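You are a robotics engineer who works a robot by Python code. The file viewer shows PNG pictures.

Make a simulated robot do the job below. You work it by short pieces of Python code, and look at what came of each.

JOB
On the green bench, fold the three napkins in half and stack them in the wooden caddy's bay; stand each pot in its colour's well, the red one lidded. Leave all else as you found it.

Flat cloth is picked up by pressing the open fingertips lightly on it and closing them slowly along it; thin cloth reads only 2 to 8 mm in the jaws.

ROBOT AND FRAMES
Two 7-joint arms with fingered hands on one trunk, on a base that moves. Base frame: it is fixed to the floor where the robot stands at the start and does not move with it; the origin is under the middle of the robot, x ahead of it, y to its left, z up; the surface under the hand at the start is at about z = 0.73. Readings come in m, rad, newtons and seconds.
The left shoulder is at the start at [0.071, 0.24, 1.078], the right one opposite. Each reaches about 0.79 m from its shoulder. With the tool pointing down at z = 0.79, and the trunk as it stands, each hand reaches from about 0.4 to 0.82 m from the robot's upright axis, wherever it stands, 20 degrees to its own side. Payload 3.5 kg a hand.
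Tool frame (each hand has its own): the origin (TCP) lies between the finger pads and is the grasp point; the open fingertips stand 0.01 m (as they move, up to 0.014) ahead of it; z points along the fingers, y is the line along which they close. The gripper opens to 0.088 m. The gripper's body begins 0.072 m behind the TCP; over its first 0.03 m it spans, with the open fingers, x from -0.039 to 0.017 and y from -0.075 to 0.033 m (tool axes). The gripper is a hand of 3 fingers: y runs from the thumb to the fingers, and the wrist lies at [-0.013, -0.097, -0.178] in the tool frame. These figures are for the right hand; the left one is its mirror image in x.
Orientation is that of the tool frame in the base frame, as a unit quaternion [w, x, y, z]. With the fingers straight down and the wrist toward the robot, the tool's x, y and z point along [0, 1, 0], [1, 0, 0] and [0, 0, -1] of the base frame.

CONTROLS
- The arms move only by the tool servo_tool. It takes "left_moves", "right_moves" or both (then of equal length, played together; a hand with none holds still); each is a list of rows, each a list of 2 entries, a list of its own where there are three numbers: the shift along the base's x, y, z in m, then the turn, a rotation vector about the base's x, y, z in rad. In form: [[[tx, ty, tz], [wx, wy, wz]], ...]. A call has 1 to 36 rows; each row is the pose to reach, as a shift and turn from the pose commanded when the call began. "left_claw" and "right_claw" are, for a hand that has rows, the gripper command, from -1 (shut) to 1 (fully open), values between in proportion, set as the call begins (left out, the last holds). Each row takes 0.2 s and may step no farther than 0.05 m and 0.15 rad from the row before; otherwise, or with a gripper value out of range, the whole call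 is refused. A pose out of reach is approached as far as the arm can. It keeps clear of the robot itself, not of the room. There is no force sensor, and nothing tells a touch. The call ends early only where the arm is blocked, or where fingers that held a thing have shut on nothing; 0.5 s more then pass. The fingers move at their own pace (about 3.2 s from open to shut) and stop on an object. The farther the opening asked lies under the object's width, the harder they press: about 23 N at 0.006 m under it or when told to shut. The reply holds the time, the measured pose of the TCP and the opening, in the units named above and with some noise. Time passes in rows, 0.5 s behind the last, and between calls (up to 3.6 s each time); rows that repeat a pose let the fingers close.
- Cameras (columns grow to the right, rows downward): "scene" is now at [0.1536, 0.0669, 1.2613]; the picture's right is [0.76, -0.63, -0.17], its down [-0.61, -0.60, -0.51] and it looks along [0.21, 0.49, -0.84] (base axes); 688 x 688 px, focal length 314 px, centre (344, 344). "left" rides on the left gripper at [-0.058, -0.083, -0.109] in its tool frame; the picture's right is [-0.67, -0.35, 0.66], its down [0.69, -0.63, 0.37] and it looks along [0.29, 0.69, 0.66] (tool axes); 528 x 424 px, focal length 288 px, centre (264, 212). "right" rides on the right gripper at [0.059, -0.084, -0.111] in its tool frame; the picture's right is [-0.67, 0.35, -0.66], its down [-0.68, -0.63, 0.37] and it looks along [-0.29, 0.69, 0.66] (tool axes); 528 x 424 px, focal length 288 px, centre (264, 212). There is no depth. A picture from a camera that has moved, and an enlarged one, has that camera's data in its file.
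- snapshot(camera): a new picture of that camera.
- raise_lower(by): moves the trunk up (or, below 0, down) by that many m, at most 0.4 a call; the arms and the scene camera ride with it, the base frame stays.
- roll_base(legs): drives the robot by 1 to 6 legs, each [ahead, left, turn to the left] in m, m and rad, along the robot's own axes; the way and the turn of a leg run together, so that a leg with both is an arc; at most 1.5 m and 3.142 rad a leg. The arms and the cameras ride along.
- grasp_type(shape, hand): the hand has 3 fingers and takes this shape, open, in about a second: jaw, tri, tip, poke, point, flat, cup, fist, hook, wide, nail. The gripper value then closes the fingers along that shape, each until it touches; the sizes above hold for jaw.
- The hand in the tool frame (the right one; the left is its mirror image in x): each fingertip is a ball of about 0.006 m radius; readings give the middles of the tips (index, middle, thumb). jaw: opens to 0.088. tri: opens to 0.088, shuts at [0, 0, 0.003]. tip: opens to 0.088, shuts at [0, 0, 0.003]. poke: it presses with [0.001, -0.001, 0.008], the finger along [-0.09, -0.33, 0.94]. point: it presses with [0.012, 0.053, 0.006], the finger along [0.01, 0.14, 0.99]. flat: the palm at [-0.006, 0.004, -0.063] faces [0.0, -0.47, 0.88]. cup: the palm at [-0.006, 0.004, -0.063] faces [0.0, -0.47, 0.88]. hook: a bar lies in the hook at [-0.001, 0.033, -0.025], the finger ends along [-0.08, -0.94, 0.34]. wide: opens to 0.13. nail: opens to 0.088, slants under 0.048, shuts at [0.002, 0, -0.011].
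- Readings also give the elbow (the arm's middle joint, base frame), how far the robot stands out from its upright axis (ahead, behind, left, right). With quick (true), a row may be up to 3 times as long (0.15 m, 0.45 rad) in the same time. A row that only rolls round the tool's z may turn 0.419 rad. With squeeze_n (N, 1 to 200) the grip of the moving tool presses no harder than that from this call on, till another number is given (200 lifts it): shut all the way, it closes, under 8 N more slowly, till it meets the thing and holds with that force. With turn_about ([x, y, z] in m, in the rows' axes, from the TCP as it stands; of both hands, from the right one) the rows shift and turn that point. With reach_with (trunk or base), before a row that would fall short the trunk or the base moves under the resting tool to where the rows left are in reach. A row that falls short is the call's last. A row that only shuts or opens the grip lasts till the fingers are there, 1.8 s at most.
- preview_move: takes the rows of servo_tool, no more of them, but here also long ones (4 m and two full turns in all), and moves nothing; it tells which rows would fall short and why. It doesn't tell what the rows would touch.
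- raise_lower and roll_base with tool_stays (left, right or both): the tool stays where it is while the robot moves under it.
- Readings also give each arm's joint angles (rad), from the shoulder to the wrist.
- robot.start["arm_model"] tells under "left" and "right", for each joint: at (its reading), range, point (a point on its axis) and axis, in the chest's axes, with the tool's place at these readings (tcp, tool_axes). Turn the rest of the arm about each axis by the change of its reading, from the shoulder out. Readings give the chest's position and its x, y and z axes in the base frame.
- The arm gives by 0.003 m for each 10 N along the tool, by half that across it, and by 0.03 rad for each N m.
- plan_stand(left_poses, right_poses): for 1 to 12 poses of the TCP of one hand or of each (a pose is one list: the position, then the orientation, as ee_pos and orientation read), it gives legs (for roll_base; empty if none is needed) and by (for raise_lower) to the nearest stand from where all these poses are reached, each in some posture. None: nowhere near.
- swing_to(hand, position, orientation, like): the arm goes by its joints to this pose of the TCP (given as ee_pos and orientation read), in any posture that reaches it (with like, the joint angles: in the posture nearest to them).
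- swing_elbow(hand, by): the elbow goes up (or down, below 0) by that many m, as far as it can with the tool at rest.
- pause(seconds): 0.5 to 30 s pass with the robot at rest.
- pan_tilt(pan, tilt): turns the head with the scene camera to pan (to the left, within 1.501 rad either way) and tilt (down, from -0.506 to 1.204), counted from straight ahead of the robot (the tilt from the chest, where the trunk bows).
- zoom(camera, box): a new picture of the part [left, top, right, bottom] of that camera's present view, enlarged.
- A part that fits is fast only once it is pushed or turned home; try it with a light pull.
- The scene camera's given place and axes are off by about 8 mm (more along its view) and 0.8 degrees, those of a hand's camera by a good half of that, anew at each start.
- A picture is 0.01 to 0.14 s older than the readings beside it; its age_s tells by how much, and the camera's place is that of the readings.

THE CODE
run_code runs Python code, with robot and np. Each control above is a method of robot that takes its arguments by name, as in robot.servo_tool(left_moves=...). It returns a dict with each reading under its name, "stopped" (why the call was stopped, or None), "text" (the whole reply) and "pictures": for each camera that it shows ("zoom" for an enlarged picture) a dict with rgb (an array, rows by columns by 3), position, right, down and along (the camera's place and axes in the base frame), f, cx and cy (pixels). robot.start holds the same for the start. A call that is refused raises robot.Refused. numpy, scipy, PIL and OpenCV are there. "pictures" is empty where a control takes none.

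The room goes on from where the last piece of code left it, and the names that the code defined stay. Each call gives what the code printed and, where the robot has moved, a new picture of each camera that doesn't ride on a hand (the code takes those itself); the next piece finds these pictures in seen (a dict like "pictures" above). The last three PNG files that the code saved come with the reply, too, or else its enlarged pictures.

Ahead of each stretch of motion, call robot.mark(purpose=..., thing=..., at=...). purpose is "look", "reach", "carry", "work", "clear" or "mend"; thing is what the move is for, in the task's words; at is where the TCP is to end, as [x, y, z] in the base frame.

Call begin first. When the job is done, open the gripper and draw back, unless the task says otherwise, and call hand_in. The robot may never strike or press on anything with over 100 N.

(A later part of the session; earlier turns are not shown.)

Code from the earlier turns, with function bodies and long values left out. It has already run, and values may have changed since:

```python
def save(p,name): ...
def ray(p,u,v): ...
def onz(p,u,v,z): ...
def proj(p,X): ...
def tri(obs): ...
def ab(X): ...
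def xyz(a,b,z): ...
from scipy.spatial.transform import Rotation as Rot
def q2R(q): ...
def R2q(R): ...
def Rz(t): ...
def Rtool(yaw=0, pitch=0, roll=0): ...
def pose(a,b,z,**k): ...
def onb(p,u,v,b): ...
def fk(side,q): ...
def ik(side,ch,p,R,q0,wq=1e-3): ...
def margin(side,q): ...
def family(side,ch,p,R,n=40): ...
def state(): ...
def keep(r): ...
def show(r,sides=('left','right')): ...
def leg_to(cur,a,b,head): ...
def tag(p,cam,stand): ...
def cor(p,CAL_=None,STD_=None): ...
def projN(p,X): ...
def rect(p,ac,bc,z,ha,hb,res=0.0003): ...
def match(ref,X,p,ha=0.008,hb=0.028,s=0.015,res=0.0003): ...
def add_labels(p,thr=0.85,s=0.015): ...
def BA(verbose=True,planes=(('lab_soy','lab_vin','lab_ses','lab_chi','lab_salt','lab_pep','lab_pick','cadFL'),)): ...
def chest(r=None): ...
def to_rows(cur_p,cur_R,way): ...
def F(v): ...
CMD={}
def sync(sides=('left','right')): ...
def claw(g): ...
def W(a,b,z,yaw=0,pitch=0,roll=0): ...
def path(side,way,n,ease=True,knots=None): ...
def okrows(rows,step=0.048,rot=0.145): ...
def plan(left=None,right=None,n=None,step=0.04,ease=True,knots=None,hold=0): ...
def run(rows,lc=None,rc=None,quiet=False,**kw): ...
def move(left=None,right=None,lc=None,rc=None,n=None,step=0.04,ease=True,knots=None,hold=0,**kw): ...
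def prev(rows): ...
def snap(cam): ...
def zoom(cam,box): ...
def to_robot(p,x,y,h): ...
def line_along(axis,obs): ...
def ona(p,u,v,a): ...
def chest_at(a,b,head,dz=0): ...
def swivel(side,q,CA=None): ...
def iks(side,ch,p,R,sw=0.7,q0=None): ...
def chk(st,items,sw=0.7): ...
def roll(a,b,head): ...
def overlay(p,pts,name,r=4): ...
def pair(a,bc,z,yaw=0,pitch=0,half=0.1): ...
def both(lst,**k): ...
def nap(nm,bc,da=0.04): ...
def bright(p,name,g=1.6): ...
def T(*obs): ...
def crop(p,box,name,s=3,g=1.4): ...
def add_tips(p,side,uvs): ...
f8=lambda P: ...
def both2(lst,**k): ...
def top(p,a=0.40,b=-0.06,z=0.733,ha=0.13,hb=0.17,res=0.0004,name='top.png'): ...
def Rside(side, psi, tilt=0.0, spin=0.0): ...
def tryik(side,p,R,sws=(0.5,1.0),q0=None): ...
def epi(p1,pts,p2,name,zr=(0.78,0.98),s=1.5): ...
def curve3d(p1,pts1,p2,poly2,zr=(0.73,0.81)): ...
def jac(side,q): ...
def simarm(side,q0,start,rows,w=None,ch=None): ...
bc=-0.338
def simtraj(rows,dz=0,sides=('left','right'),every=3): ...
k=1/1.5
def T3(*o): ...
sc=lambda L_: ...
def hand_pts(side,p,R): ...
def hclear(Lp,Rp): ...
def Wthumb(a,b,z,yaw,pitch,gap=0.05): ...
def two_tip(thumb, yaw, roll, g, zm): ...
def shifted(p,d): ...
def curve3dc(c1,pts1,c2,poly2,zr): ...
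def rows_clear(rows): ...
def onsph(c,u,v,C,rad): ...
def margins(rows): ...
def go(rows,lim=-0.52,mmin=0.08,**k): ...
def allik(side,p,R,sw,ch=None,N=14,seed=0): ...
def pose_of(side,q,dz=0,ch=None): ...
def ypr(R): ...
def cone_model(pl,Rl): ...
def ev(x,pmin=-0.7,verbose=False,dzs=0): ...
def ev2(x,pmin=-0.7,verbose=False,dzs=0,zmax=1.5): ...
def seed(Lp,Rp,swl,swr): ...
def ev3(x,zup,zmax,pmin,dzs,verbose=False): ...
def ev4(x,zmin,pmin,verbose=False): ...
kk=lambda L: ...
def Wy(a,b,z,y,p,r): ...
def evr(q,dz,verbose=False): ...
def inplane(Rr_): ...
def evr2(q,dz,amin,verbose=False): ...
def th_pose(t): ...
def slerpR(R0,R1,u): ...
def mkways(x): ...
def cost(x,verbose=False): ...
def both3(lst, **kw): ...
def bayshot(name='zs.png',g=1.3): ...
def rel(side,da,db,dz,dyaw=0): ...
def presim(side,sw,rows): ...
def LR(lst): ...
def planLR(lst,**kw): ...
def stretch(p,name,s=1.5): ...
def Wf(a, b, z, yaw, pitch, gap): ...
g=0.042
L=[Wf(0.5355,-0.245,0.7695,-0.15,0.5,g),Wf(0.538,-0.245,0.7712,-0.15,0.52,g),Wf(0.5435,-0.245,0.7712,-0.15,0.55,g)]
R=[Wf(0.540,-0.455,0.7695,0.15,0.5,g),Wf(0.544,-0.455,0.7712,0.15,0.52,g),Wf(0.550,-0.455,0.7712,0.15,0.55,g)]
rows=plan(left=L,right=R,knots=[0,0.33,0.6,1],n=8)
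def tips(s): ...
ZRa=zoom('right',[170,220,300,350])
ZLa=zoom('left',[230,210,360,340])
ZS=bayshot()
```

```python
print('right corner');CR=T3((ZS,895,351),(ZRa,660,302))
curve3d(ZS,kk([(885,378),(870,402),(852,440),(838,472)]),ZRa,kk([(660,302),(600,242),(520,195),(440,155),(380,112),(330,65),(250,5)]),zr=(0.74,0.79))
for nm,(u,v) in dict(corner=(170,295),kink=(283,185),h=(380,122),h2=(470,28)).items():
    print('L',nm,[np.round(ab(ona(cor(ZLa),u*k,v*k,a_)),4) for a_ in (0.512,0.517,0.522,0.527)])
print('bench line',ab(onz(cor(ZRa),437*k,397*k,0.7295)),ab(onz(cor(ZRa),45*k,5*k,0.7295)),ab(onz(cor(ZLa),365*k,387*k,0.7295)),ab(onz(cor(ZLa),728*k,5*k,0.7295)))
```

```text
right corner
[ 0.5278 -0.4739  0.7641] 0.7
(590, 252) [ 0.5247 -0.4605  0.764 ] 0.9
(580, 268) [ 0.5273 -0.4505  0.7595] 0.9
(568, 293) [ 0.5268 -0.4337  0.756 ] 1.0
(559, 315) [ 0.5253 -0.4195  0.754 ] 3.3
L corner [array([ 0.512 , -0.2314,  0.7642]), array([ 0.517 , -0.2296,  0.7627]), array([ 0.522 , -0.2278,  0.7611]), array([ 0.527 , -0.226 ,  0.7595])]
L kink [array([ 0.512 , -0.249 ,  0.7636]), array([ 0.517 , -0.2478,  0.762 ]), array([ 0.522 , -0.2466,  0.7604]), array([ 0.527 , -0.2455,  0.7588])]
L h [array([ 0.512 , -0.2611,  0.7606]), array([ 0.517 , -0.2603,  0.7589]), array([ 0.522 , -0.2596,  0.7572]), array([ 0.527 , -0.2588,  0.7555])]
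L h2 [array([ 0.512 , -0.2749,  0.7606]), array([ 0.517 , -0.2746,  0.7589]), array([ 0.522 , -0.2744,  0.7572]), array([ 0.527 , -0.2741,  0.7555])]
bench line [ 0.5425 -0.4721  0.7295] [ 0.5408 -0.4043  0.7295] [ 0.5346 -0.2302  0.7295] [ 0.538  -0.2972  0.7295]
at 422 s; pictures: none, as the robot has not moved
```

```python
gs=[0.0365,0.031,0.0255,0.02,0.016,0.016];ps=[0.63,0.72,0.79,0.83,0.85,0.85]
def rows_from(ways):
    out={}
    for s,w in ways.items():
        p0,R0=CMD[s];out[s]=[[F(p-p0),F(Rot.from_matrix(R_@R0.T).as_rotvec())] for p,R_ in w]
    return out
ways={'left':[Wf(0.5435,-0.245,0.7708,-0.15,p,g_) for p,g_ in zip(ps,gs)],'right':[Wf(0.550,-0.455,0.7708,0.15,p,g_) for p,g_ in zip(ps,gs)]}
for (p,R_),g_ in zip(ways['right'],gs): print(np.round(ab(p+R_@np.array([0,-g_/2-0.007,0.003])),4))
rows=rows_from(ways)
robot.mark(purpose='reach',thing='orange napkin corners',at=F(ways['left'][-1][0]))
r=go(rows,lc=claw(0.016),rc=claw(0.016))
print(tips('left'),tips('right'))
ZRa=zoom('right',[190,220,320,350]);ZLa=zoom('left',[210,210,340,340]);bright(ZRa,'zr.png',1.4);bright(ZLa,'zl.png',1.4);ZS=bayshot()
```

```text
[ 0.5101 -0.461   0.7413]
[ 0.5169 -0.46    0.7415]
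[ 0.5229 -0.4591  0.7431]
[ 0.5276 -0.4584  0.7461]
[ 0.5307 -0.4579  0.7486]
[ 0.5307 -0.4579  0.7486]
{'left': ('margin 0.36', 'elbow b min 0.045', [1.0, 0.0, -1.6, 1.02, 0.05, -1.87, 2.64]), 'right': ('margin 0.58', 'elbow b min -0.392', [0.38, 0.18, 0.26, 1.15, 1.94, -0.76, -1.5])}
left rows 6 err mm [0.1 0.1 1.4] tips [[-0.0044, 0.0127, 0.0023], [0.0088, 0.0099, 0.0011], [-0.0021, -0.0003, -0.0025]]
right rows 6 err mm [-0.3  1.   0.4] tips [[0.0045, 0.0145, 0.0033], [-0.009, 0.0135, 0.0021], [0.0003, -0.0142, 0.0026]]
left ab [ 0.5319 -0.2432  0.7633] yaw,pitch,roll [-0.152  0.853  0.006] gap 0.0132 elbow [0.35  0.048 0.953] q [0.986, -0.002, -1.588, 1.018, 0.021, -1.866, 2.628]
right ab [ 0.538  -0.4558  0.7623] yaw,pitch,roll [0.144 0.851 0.   ] gap 0.0165 elbow [ 0.1   -0.357  0.878] q [0.382, 0.178, 0.255, 1.15, 1.941, -0.754, -1.51]
t 423.4 base [ 0.0417 -0.0323] -0.308 chest [ 0.0475 -0.0369  1.1608] [0.9897, 0.0649, -0.1277] out [0.63, 0.26, 0.31, 0.4]
left joints allow a turn about the tool's z of : [2.269, -0.524]
right joints allow a turn about the tool's z of : [0.524, -6.283]
[array([ 0.5412, -0.249 ,  0.7713]), array([ 0.5404, -0.2356,  0.7701]), array([ 0.5295, -0.2449,  0.7647])] [array([ 0.5493, -0.4496,  0.771 ]), array([ 0.5497, -0.4632,  0.7711]), array([ 0.5306, -0.4566,  0.7499])]
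at 424 s; pictures: scene, zr.png, zl.png, zs.png
```

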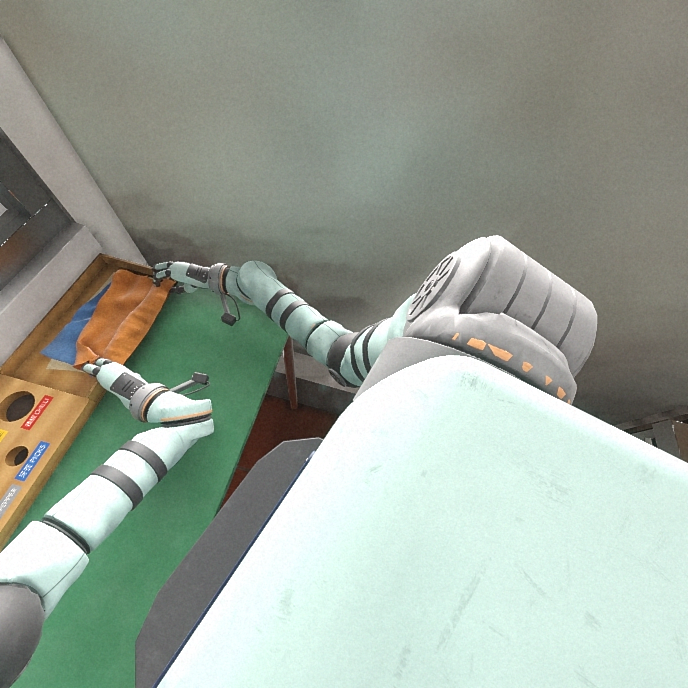

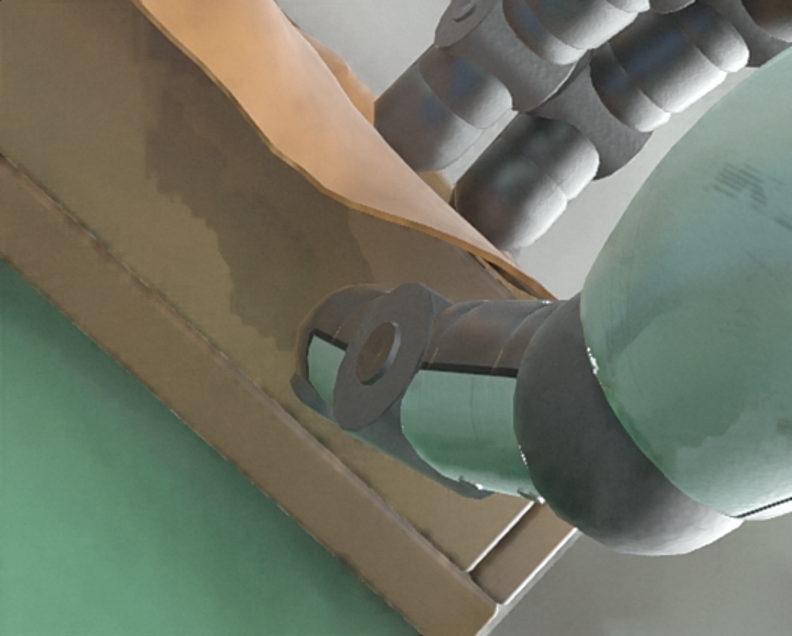

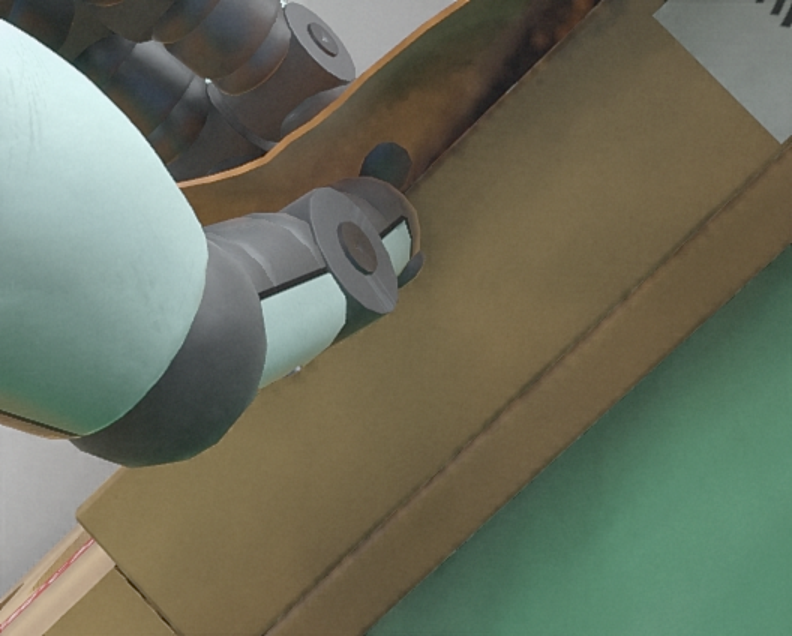

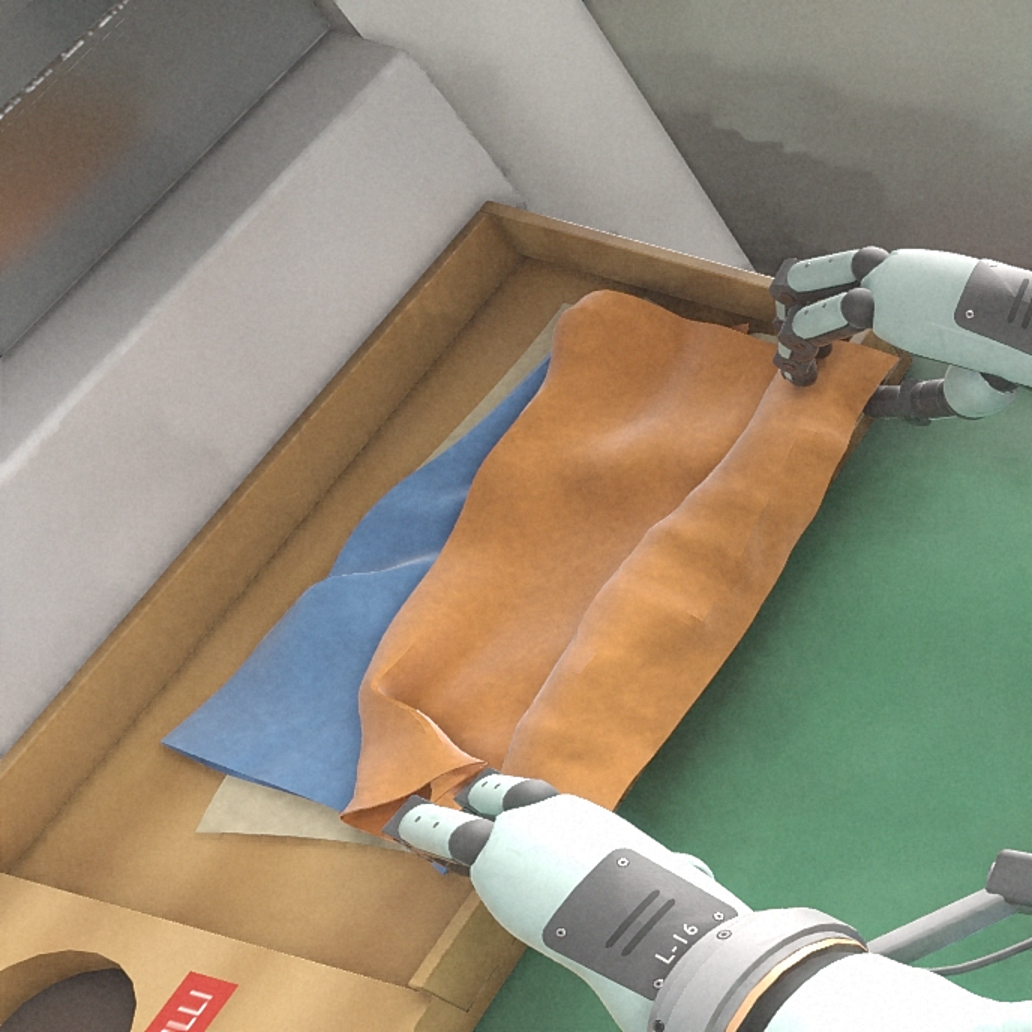

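```python
pl,Rl_=CMD['left']
wl=[(pl+xyz(da,0,dz),Rl_) for da,dz in [(-0.001,0.001),(-0.003,0.003),(-0.005,0.006),(-0.006,0.008),(-0.006,0.009),(-0.006,0.009),(-0.006,0.009),(-0.007,0.014),(-0.008,0.022),(-0.008,0.028)]]
wr=[Wf(a_,-0.455,0.7708,0.15,0.85,g_) for a_,g_ in [(0.546,0.011),(0.542,0.005),(0.538,0.0),(0.5355,-0.006)]]
wr+=[wr[-1]]*3;wr+=[(wr[-1][0]+xyz(da,0,dz),wr[-1][1]) for da,dz in [(-0.001,0.005),(-0.002,0.013),(-0.002,0.02)]]
print([np.round(ab(p),4) for p,_ in wr[:4]],np.round(ab(wl[-1][0]),4),np.round(ab(wr[-1][0]),4))
rows=rows_from({'left':wl,'right':wr})
robot.mark(purpose='reach',thing='orange napkin corners',at=F(wl[-1][0]))
r=go(rows,lc=-1,rc=-1)
ZRa=zoom('right',[190,220,320,350]);ZLa=zoom('left',[210,210,340,340]);bright(ZRa,'zr.png',1.4);bright(ZLa,'zl.png',1.4);ZS=bayshot()
```

```text
[array([ 0.5359, -0.4565,  0.7638]), array([ 0.5339, -0.4562,  0.766 ]), array([ 0.5315, -0.456 ,  0.7679]), array([ 0.531 , -0.4557,  0.7702])] [ 0.5238 -0.2432  0.7899] [ 0.529  -0.4557  0.7902]
{'left': ('margin 0.38', 'elbow b min 0.047', [0.99, 0.05, -1.53, 1.18, 0.05, -1.95, 2.58]), 'right': ('margin 0.59', 'elbow b min -0.369', [0.32, 0.23, 0.19, 1.31, 1.85, -0.7, -1.34])}
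left rows 10 err mm [ 0.2 -0.1  0.1] tips [[-0.0044, 0.0068, 0.0022], [0.01, 0.0051, 0.0026], [-0.0002, -0.0038, 0.0009]]
right rows 10 err mm [-0.5  0.2  0. ] tips [[0.0047, 0.0017, 0.0031], [-0.0093, -0.0004, 0.0036], [0.0001, -0.0046, 0.0028]]
left ab [ 0.524  -0.2434  0.79  ] yaw,pitch,roll [-0.154  0.849  0.006] gap 0.0059 elbow [0.363 0.058 0.958] q [1.002, 0.051, -1.552, 1.176, 0.073, -1.963, 2.59]
right ab [ 0.5285 -0.4555  0.7902] yaw,pitch,roll [ 0.148  0.848 -0.001] gap 0.0 elbow [ 0.077 -0.372  0.876] q [0.318, 0.248, 0.157, 1.316, 1.871, -0.665, -1.349]
t 426.4 base [ 0.0417 -0.0323] -0.308 chest [ 0.0479 -0.037   1.1607] [0.9896, 0.065, -0.1281] out [0.62, 0.26, 0.3, 0.4]
left joints allow a turn about the tool's z of : [2.269, -0.524]
right joints allow a turn about the tool's z of : [0.349, -6.283]
at 426 s; pictures: scene, zr.png, zl.png, zs.png
```

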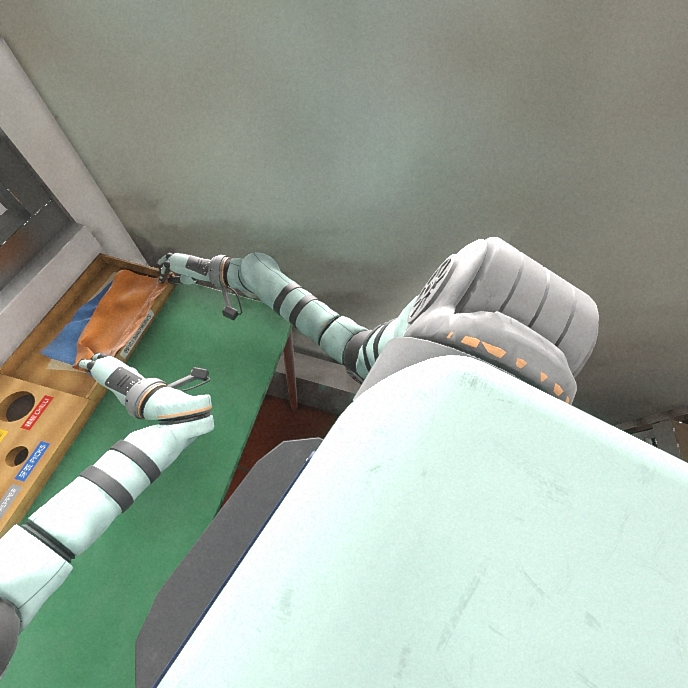

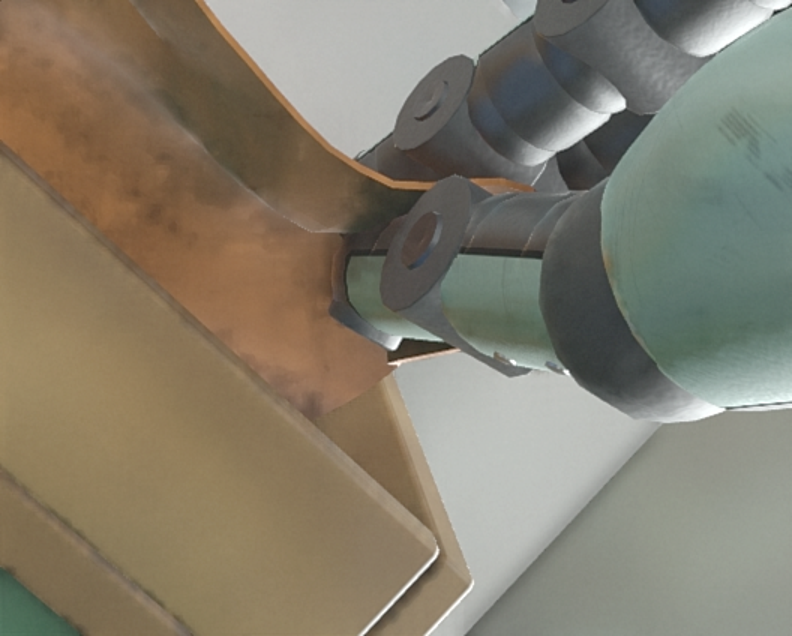

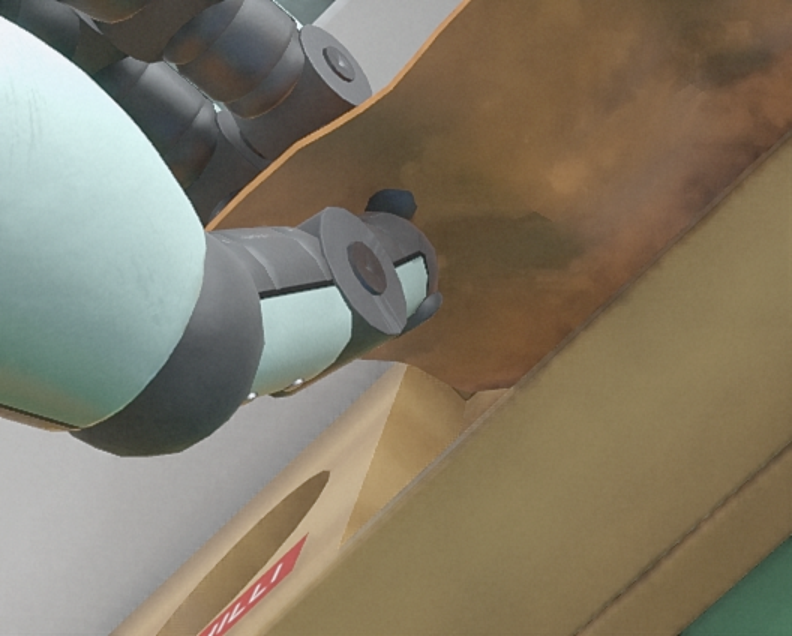

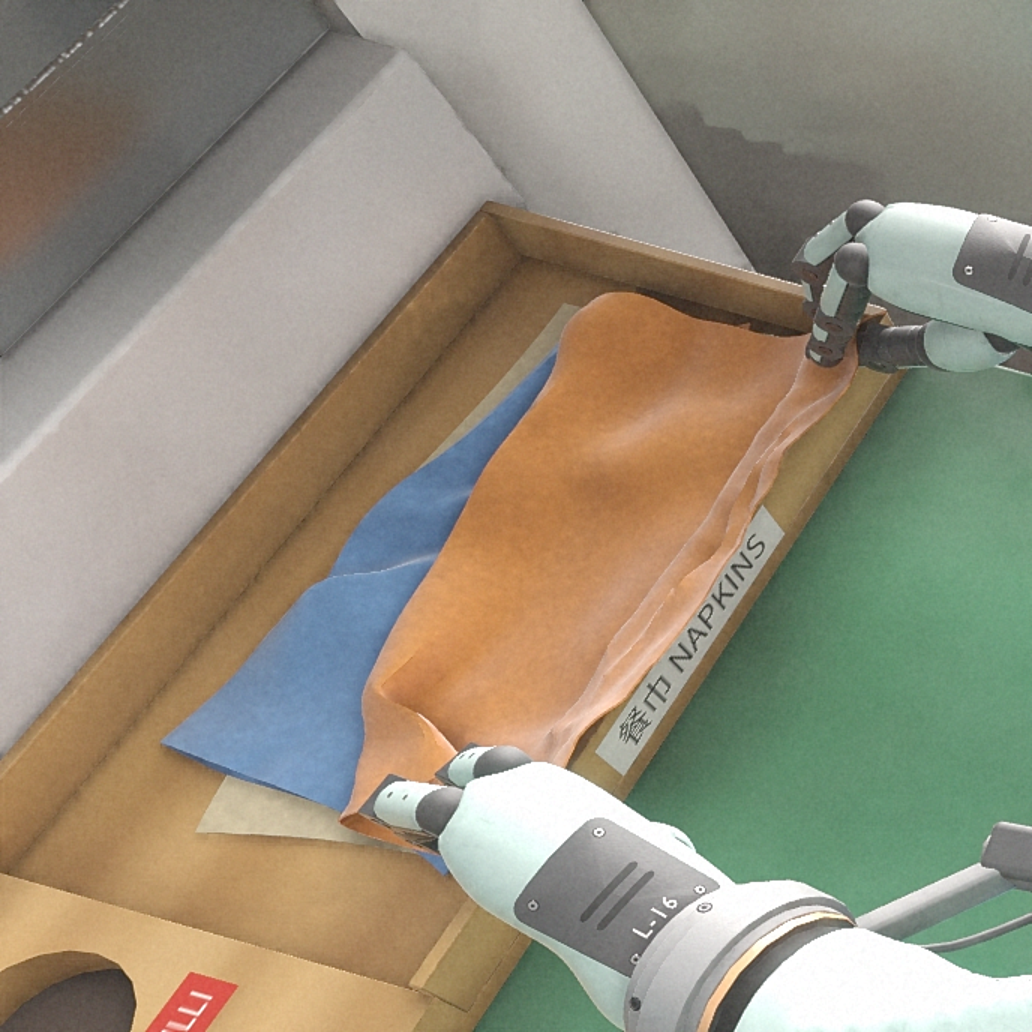

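```python
b0=-0.345;h=0.1045
lst=[(0.545,-0.349,0.86,0.72,h,-0.17,0.18,0.003,0),(0.575,-0.348,0.945,0.58,h,-0.2,0.2,0.003,0),(0.56,-0.346,1.005,0.5,h,-0.2,0.22,0.003,0),(0.515,b0,1.008,0.5,h,-0.2,0.22,0.004,0)]
rows=both3(lst,n=18);simtraj(rows,every=4)
robot.mark(purpose='carry',thing='orange napkin',at=F(xyz(0.515,b0+h,1.008)))
r=go(rows)
S1=snap('scene');c=proj(cor(S1),xyz(0.51,bc,0.88));ZS=zoom('scene',[c[0]-100,c[1]-110,c[0]+100,c[1]+90]);bright(ZS,'zs.png',1.3)
R1=snap('right');bright(R1,'r.png',1.3);L1=snap('left');bright(L1,'l.png',1.3)
```

```text
left 0 [ 0.526 -0.243  0.798] [ 1.01  0.07 -1.53  1.22  0.09 -1.96  2.57] [0.367 0.06  0.962] m 0.43
left 4 [ 0.542 -0.244  0.849] [ 1.09  0.18 -1.42  1.43  0.24 -1.97  2.42] [0.397 0.075 0.988] m 0.58
left 8 [ 0.57  -0.244  0.918] [ 1.2   0.29 -1.26  1.58  0.46 -1.94  2.23] [0.429 0.088 1.028] m 0.69
left 12 [ 0.566 -0.242  0.996] [ 1.28  0.31 -1.05  1.69  0.73 -2.1   2.1 ] [0.441 0.083 1.055] m 0.71
left 16 [ 0.526 -0.241  1.008] [ 1.22  0.23 -0.99  1.79  0.79 -2.33  2.17] [0.427 0.071 1.035] m 0.54
left 17 [ 0.515 -0.241  1.008] [ 1.2   0.21 -0.98  1.82  0.79 -2.38  2.18] [0.422 0.068 1.028] m 0.48
right 0 [ 0.531 -0.455  0.798] [ 0.32  0.28  0.12  1.35  1.82 -0.64 -1.27] [ 0.075 -0.382  0.878] m 0.68
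right 4 [ 0.545 -0.454  0.849] [ 0.37  0.44 -0.01  1.5   1.46 -0.61 -0.71] [ 0.079 -0.425  0.898] m 0.84
right 8 [ 0.573 -0.453  0.918] [ 0.54  0.52 -0.03  1.56  1.23 -0.86 -0.22] [ 0.122 -0.451  0.929] m 0.92
right 12 [ 0.569 -0.451  0.996] [ 0.69  0.64 -0.05  1.64  1.28 -1.17  0.11] [ 0.148 -0.483  0.973] m 0.87
right 16 [ 0.529 -0.45   1.008] [ 0.61  0.71 -0.01  1.81  1.33 -1.24  0.21] [ 0.118 -0.497  0.97 ] m 0.7
right 17 [ 0.519 -0.45   1.008] [ 0.58  0.72  0.01  1.85  1.34 -1.24  0.22] [ 0.109 -0.5    0.968] m 0.67
{'left': ('margin 0.43', 'elbow b min 0.060', [1.2, 0.21, -0.98, 1.82, 0.79, -2.38, 2.18]), 'right': ('margin 0.67', 'elbow b min -0.500', [0.58, 0.72, 0.01, 1.85, 1.34, -1.24, 0.22])}
left rows 18 err mm [ 0.2 -0.1  0.2] tips [[-0.0044, 0.0068, 0.0022], [0.01, 0.0051, 0.0026], [-0.0007, -0.003, 0.0012]]
right rows 18 err mm [-0.1  0.4  0. ] tips [[0.0047, 0.0017, 0.0031], [-0.0093, -0.0004, 0.0036], [0.0004, -0.0022, 0.0032]]
left ab [ 0.5152 -0.2406  1.0082] yaw,pitch,roll [-0.201  0.499 -0.001] gap 0.0059 elbow [0.423 0.071 1.029] q [1.201, 0.213, -0.991, 1.82, 0.794, -2.379, 2.19]
right ab [ 0.5189 -0.4491  1.008 ] yaw,pitch,roll [ 0.22   0.505 -0.002] gap 0.0 elbow [ 0.106 -0.5    0.972] q [0.569, 0.737, -0.003, 1.855, 1.33, -1.213, 0.225]
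t 430.4 base [ 0.0417 -0.0323] -0.308 chest [ 0.048  -0.0375  1.1612] [0.9896, 0.065, -0.128] out [0.61, 0.26, 0.3, 0.5]
left joints allow a turn about the tool's z of : [5.76, -0.698]
right joints allow a turn about the tool's z of : [2.094, -4.189]
at 431 s; pictures: scene, zs.png, r.png, l.png
```

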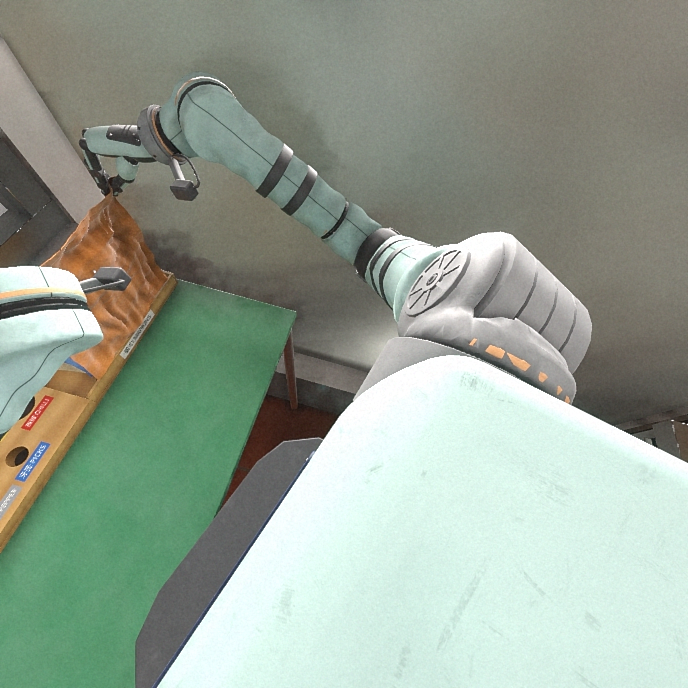

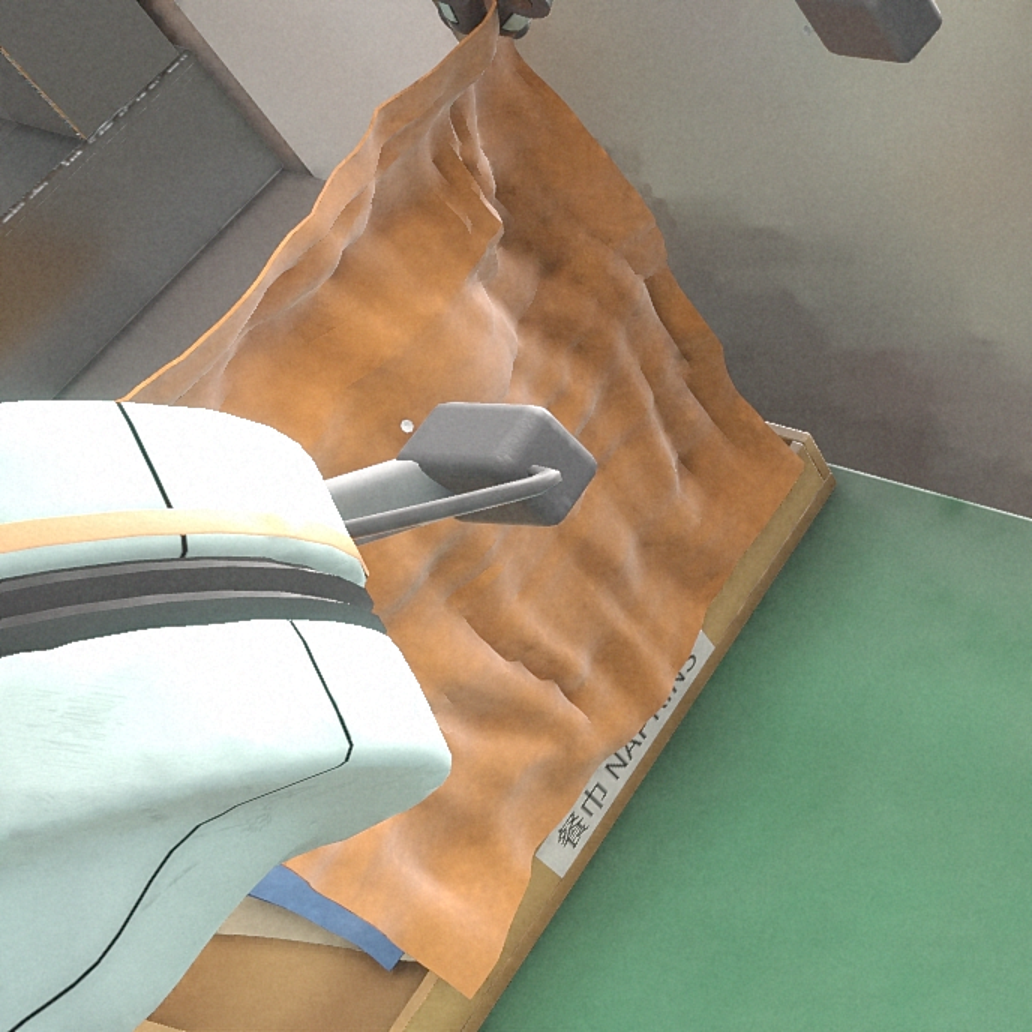

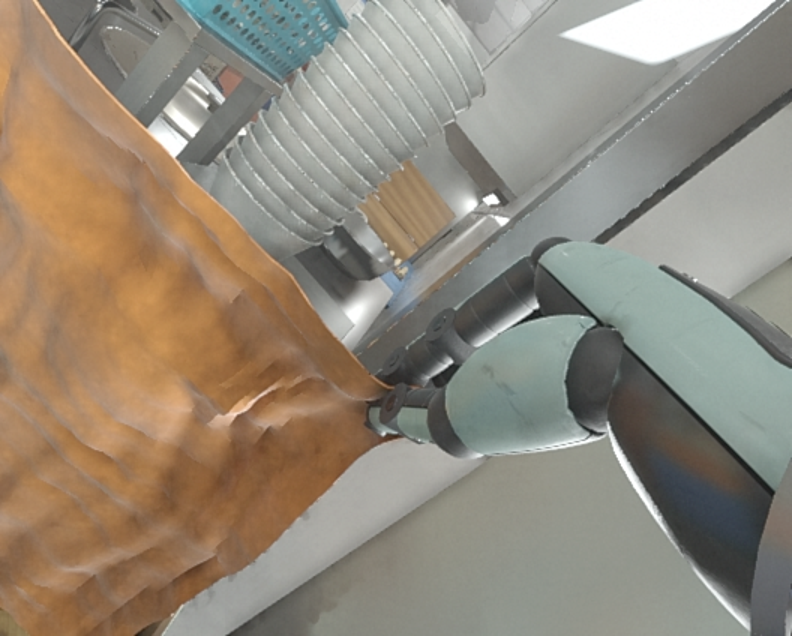

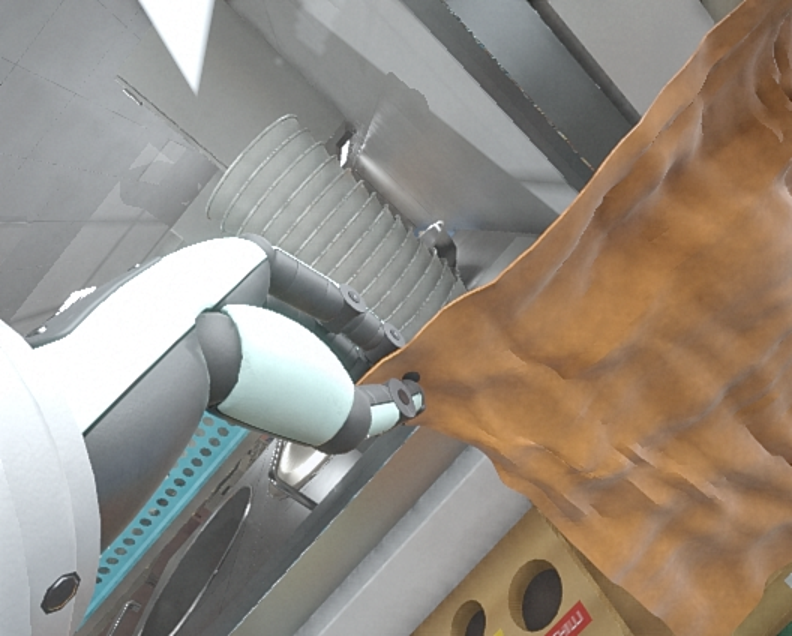

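```python
for nm,(u,v) in dict(left=(471,998),right=(803,460),mid=(640,735)).items(): print(nm,np.round(ab(onz(cor(ZS),u*k,v*k,0.785)),3))
b0=-0.349
lst=[(0.512,b0,0.98,0.5,h,-0.2,0.22,0.005,0),(0.528,b0,0.956,0.5,h,-0.2,0.22,0.006,0),(0.606,b0,0.915,0.5,h,-0.2,0.22,0.006,0),(0.672,b0,0.865,0.5,h,-0.24,0.2,0.006,0)]
rows=both3(lst,n=22)
robot.mark(purpose='work',thing='orange napkin',at=F(xyz(0.672,b0+h,0.865)))
r=go(rows)
ZS=bayshot()
```

```text
left [ 0.507 -0.225  0.785]
right [ 0.523 -0.466  0.785]
mid [ 0.512 -0.332  0.785]
{'left': ('margin 0.49', 'elbow b min 0.068', [1.32, 0.3, -1.38, 1.13, 0.44, -1.32, 2.04]), 'right': ('margin 0.67', 'elbow b min -0.503', [0.95, 0.39, -0.1, 0.8, 1.34, -0.74, -0.62])}
left rows 22 err mm [ 0.1 -0.2  0. ] tips [[-0.0044, 0.0068, 0.0022], [0.01, 0.0051, 0.0026], [-0.0002, -0.0026, 0.0014]]
right rows 22 err mm [ 0.1 -0.4 -0.4] tips [[0.0047, 0.0017, 0.0031], [-0.0093, -0.0004, 0.0036], [0.0004, -0.0022, 0.0032]]
left ab [ 0.6721 -0.2447  0.865 ] yaw,pitch,roll [-0.24   0.495 -0.002] gap 0.0059 elbow [0.441 0.079 1.056] q [1.312, 0.295, -1.358, 1.134, 0.429, -1.323, 2.021]
right ab [ 0.6781 -0.4539  0.8646] yaw,pitch,roll [ 0.2    0.503 -0.003] gap 0.0 elbow [ 0.235 -0.417  0.992] q [0.941, 0.391, -0.11, 0.815, 1.349, -0.726, -0.625]
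t 437.1 base [ 0.0417 -0.0323] -0.308 chest [ 0.0494 -0.0372  1.161 ] [0.9895, 0.0649, -0.1292] out [0.76, 0.26, 0.31, 0.37]
left joints allow a turn about the tool's z of : [1.92, -0.873]
right joints allow a turn about the tool's z of : [1.92, -0.349]
at 437 s; pictures: scene, zs.png
```

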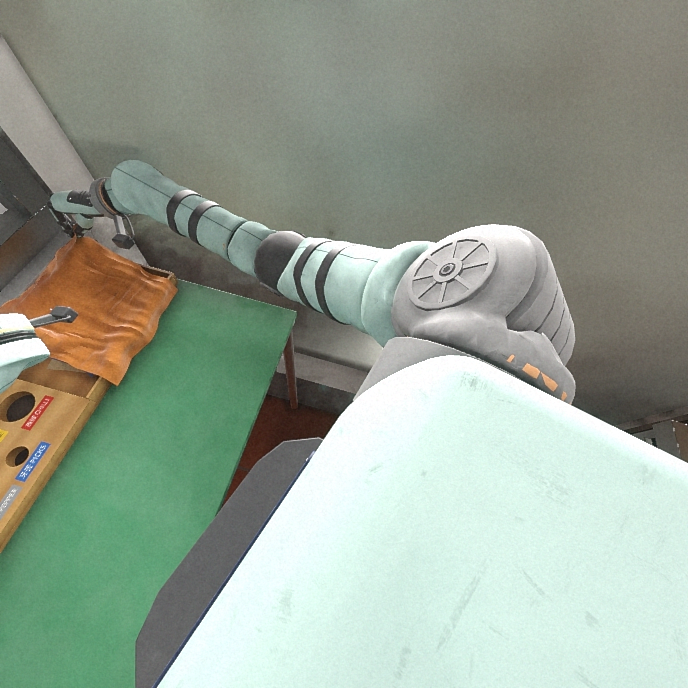

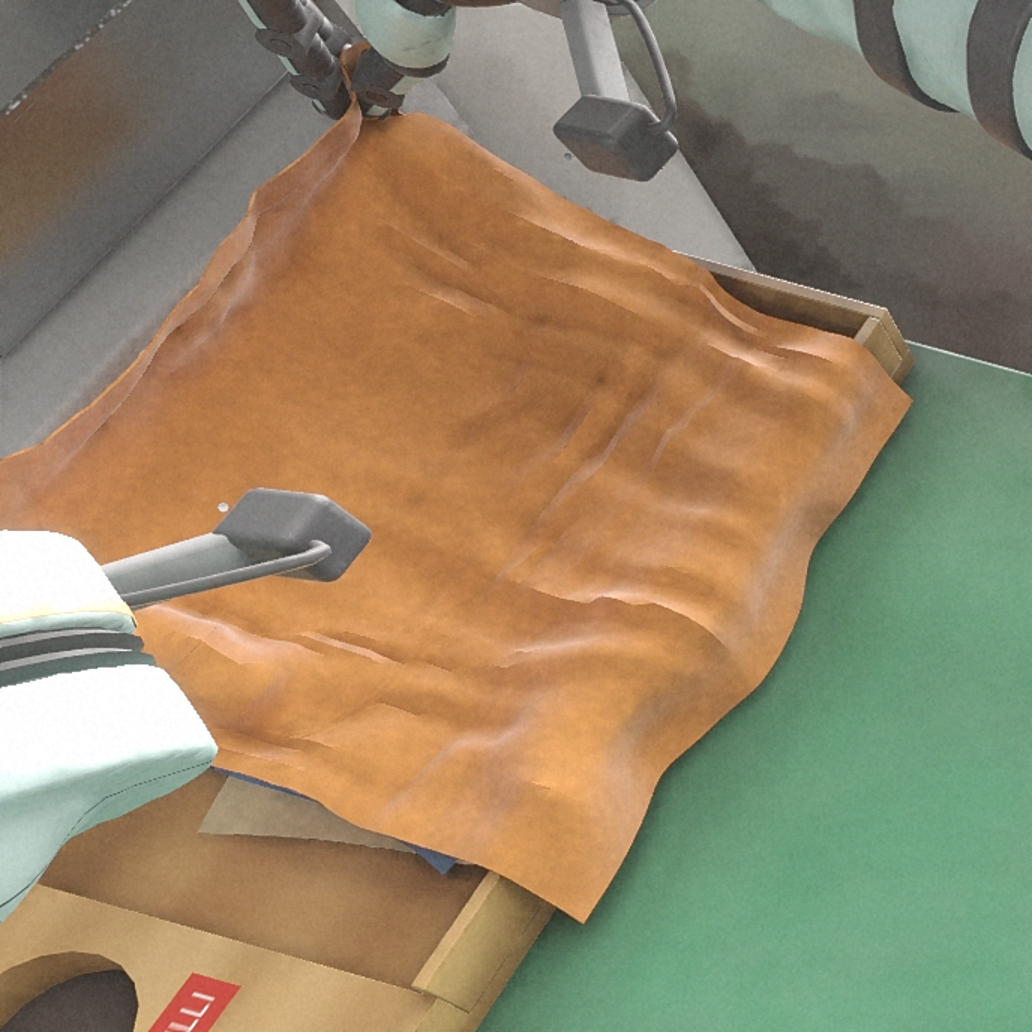

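```python
for nm,(u,v) in dict(left=(585,922),right=(912,400),m1=(660,778),m2=(770,672),m3=(812,555)).items(): print(nm,[np.round(ab(onz(cor(ZS),u*k,v*k,z)),3) for z in (0.74,0.75,0.76)])
for nm,(u,v) in dict(wl_in=(488,872),wl_out=(503,878),wr_in=(868,318),wr_out=(880,320),far=(487,203)).items(): print(nm,np.round(ab(onz(cor(ZS),u*k,v*k,0.7645)),4))
```

```text
left [array([ 0.518, -0.232,  0.74 ]), array([ 0.511, -0.23 ,  0.75 ]), array([ 0.504, -0.228,  0.76 ])]
right [array([ 0.527, -0.468,  0.74 ]), array([ 0.521, -0.462,  0.75 ]), array([ 0.514, -0.457,  0.76 ])]
m1 [array([ 0.525, -0.287,  0.74 ]), array([ 0.518, -0.285,  0.75 ]), array([ 0.511, -0.282,  0.76 ])]
m2 [array([ 0.513, -0.338,  0.74 ]), array([ 0.506, -0.334,  0.75 ]), array([ 0.499, -0.331,  0.76 ])]
m3 [array([ 0.525, -0.389,  0.74 ]), array([ 0.518, -0.384,  0.75 ]), array([ 0.512, -0.38 ,  0.76 ])]
wl_in [ 0.5401 -0.2338  0.7645]
wl_out [ 0.5344 -0.2334  0.7645]
wr_in [ 0.5465 -0.4848  0.7645]
wr_out [ 0.5417 -0.4855  0.7645]
far [ 0.7129 -0.4857  0.7645]
at 437 s; pictures: none, as the robot has not moved
```

```python
rows=both3([(0.695,b0,0.873,0.5,h,-0.28,0.17,0.005,0)],n=7);simtraj(rows,every=6)
robot.mark(purpose='work',thing='orange napkin',at=F(xyz(0.695,b0+h,0.873)))
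r=go(rows)
ZS=bayshot()
```

```text
left 0 [ 0.674 -0.245  0.866] [ 1.31  0.3  -1.36  1.13  0.43 -1.31  2.02] [0.441 0.076 1.057] m 0.7
left 6 [ 0.695 -0.244  0.873] [ 1.35  0.31 -1.38  1.06  0.42 -1.18  1.96] [0.445 0.075 1.067] m 0.71
right 0 [ 0.68  -0.453  0.866] [ 0.95  0.39 -0.11  0.8   1.35 -0.73 -0.62] [ 0.238 -0.419  0.994] m 0.76
right 6 [ 0.7   -0.453  0.873] [ 1.05  0.36 -0.1   0.64  1.35 -0.68 -0.69] [ 0.259 -0.41   1.016] m 0.61
{'left': ('margin 0.70', 'elbow b min 0.075', [1.35, 0.31, -1.38, 1.06, 0.42, -1.18, 1.96]), 'right': ('margin 0.61', 'elbow b min -0.419', [1.05, 0.36, -0.1, 0.64, 1.35, -0.68, -0.69])}
left rows 7 err mm [ 0.3  0.4 -0.3] tips [[-0.0044, 0.0068, 0.0022], [0.01, 0.0051, 0.0026], [-0.0002, -0.0026, 0.0014]]
right rows 7 err mm [0.2 0.2 0.1] tips [[0.0047, 0.0017, 0.0031], [-0.0093, -0.0004, 0.0036], [0.0004, -0.0022, 0.0032]]
left ab [ 0.6953 -0.2441  0.8727] yaw,pitch,roll [-0.281  0.499  0.001] gap 0.0059 elbow [0.446 0.078 1.07 ] q [1.36, 0.312, -1.398, 1.066, 0.431, -1.187, 1.97]
right ab [ 0.7002 -0.4533  0.8731] yaw,pitch,roll [0.17  0.503 0.   ] gap 0.0 elbow [ 0.257 -0.408  1.016] q [1.045, 0.363, -0.101, 0.653, 1.358, -0.679, -0.689]
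t 439.9 base [ 0.0417 -0.0323] -0.308 chest [ 0.0497 -0.0371  1.1611] [0.9895, 0.0649, -0.1293] out [0.78, 0.26, 0.31, 0.35]
left joints allow a turn about the tool's z of : [1.745, -0.873]
right joints allow a turn about the tool's z of : [0.0, -0.175]
at 440 s; pictures: scene, zs.png
```

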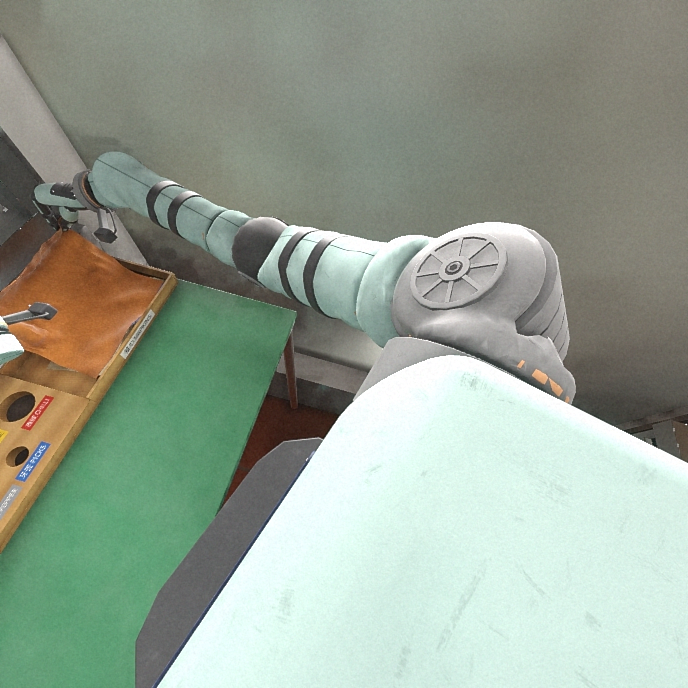

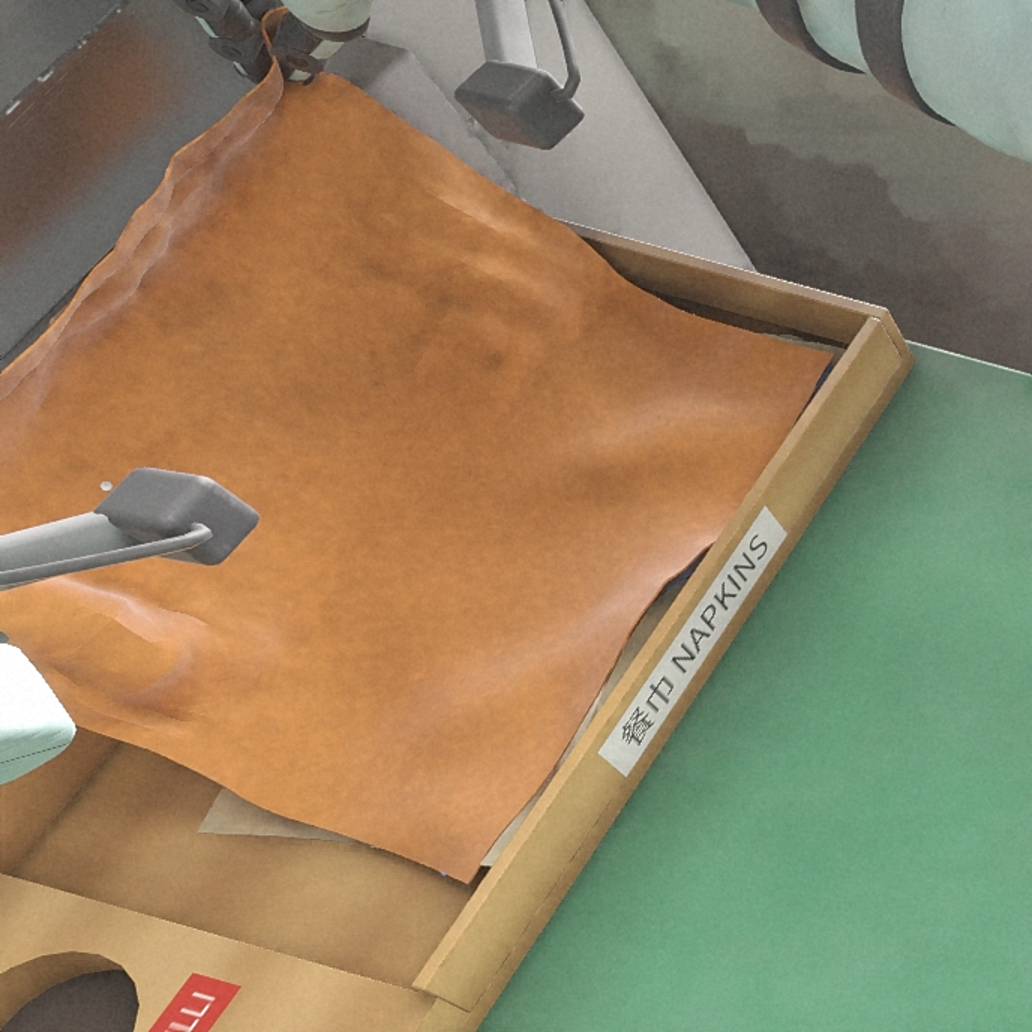

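```python
for nm,(u,v,z) in dict(left=(470,884,0.751),right=(832,352,0.757),m1=(560,765,0.755),m2=(660,590,0.762)).items(): print(nm,np.round(ab(onz(cor(ZS),u*k,v*k,z)),3))
lst=[(0.698,b0,0.852,0.5,h,-0.26,0.17,0.004,0),(0.69,b0,0.835,0.5,h,-0.22,0.18,0.003,0),(0.657,b0,0.822,0.5,h,-0.16,0.2,0.002,0),(0.622,b0,0.805,0.5,h,-0.12,0.2,0.001,0),(0.597,b0,0.787,0.5,h,-0.1,0.2,0.0,0)]
rows=both3(lst,n=18)
simtraj(rows,every=4)
robot.mark(purpose='work',thing='orange napkin',at=F(xyz(0.597,b0+h,0.787)))
r=go(rows)
ZS=bayshot();R1=snap('right');bright(R1,'r.png',1.3);L1=snap('left');bright(L1,'l.png',1.3)
```

```text
left [ 0.553 -0.231  0.751]
right [ 0.556 -0.469  0.757]
m1 [ 0.549 -0.277  0.755]
m2 [ 0.552 -0.348  0.762]
left 0 [ 0.697 -0.244  0.868] [ 1.36  0.3  -1.4   1.04  0.43 -1.17  1.97] [0.444 0.073 1.069] m 0.7
left 4 [ 0.694 -0.245  0.84 ] [ 1.32  0.23 -1.42  0.94  0.38 -1.17  2.02] [0.432 0.059 1.053] m 0.63
left 8 [ 0.66  -0.245  0.823] [ 1.26  0.19 -1.39  1.01  0.38 -1.37  2.13] [0.422 0.057 1.034] m 0.6
left 12 [ 0.624 -0.244  0.806] [ 1.19  0.16 -1.37  1.08  0.36 -1.52  2.22] [0.41  0.056 1.014] m 0.56
left 16 [ 0.6   -0.244  0.79 ] [ 1.15  0.13 -1.38  1.09  0.34 -1.6   2.27] [0.399 0.054 1.   ] m 0.53
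left 17 [ 0.597 -0.244  0.787] [ 1.14  0.12 -1.38  1.09  0.34 -1.61  2.28] [0.397 0.054 0.998] m 0.52
right 0 [ 0.701 -0.453  0.868] [ 1.06  0.36 -0.1   0.62  1.37 -0.67 -0.72] [ 0.261 -0.408  1.017] m 0.58
right 4 [ 0.697 -0.453  0.84 ] [ 1.07  0.32 -0.04  0.48  1.47 -0.64 -0.94] [ 0.267 -0.4    1.019] m 0.45
right 8 [ 0.662 -0.454  0.823] [ 0.88  0.36 -0.08  0.79  1.4  -0.69 -0.76] [ 0.223 -0.414  0.973] m 0.76
right 12 [ 0.625 -0.454  0.806] [ 0.72  0.39 -0.09  1.    1.35 -0.7  -0.66] [ 0.183 -0.421  0.943] m 0.79
right 16 [ 0.601 -0.453  0.79 ] [ 0.63  0.4  -0.09  1.09  1.35 -0.7  -0.66] [ 0.158 -0.422  0.928] m 0.8
right 17 [ 0.597 -0.454  0.787] [ 0.62  0.4  -0.09  1.1   1.35 -0.7  -0.67] [ 0.155 -0.422  0.926] m 0.8
{'left': ('margin 0.52', 'elbow b min 0.054', [1.14, 0.12, -1.38, 1.09, 0.34, -1.61, 2.28]), 'right': ('margin 0.45', 'elbow b min -0.422', [0.62, 0.4, -0.09, 1.1, 1.35, -0.7, -0.67])}
left rows 18 err mm [ 0.3 -0.4  0. ] tips [[-0.0044, 0.0068, 0.0022], [0.01, 0.0051, 0.0026], [-0.0011, -0.0032, 0.0012]]
right rows 18 err mm [0.4 0.4 0. ] tips [[0.0047, 0.0017, 0.0031], [-0.0093, -0.0004, 0.0036], [0.0004, -0.0022, 0.0032]]
left ab [ 0.5973 -0.2449  0.787 ] yaw,pitch,roll [-0.101  0.499  0.003] gap 0.0059 elbow [0.397 0.054 0.998] q [1.145, 0.119, -1.386, 1.084, 0.346, -1.604, 2.279]
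right ab [ 0.5974 -0.4531  0.787 ] yaw,pitch,roll [0.196 0.501 0.002] gap 0.0 elbow [ 0.156 -0.418  0.926] q [0.62, 0.396, -0.084, 1.1, 1.353, -0.693, -0.67]
t 444.8 base [ 0.0417 -0.0323] -0.308 chest [ 0.049  -0.0372  1.1605] [0.9895, 0.0649, -0.1293] out [0.69, 0.26, 0.3, 0.4]
left joints allow a turn about the tool's z of : [2.443, -0.698]
right joints allow a turn about the tool's z of : [1.047, -0.873]
at 445 s; pictures: scene, zs.png, r.png, l.png
```

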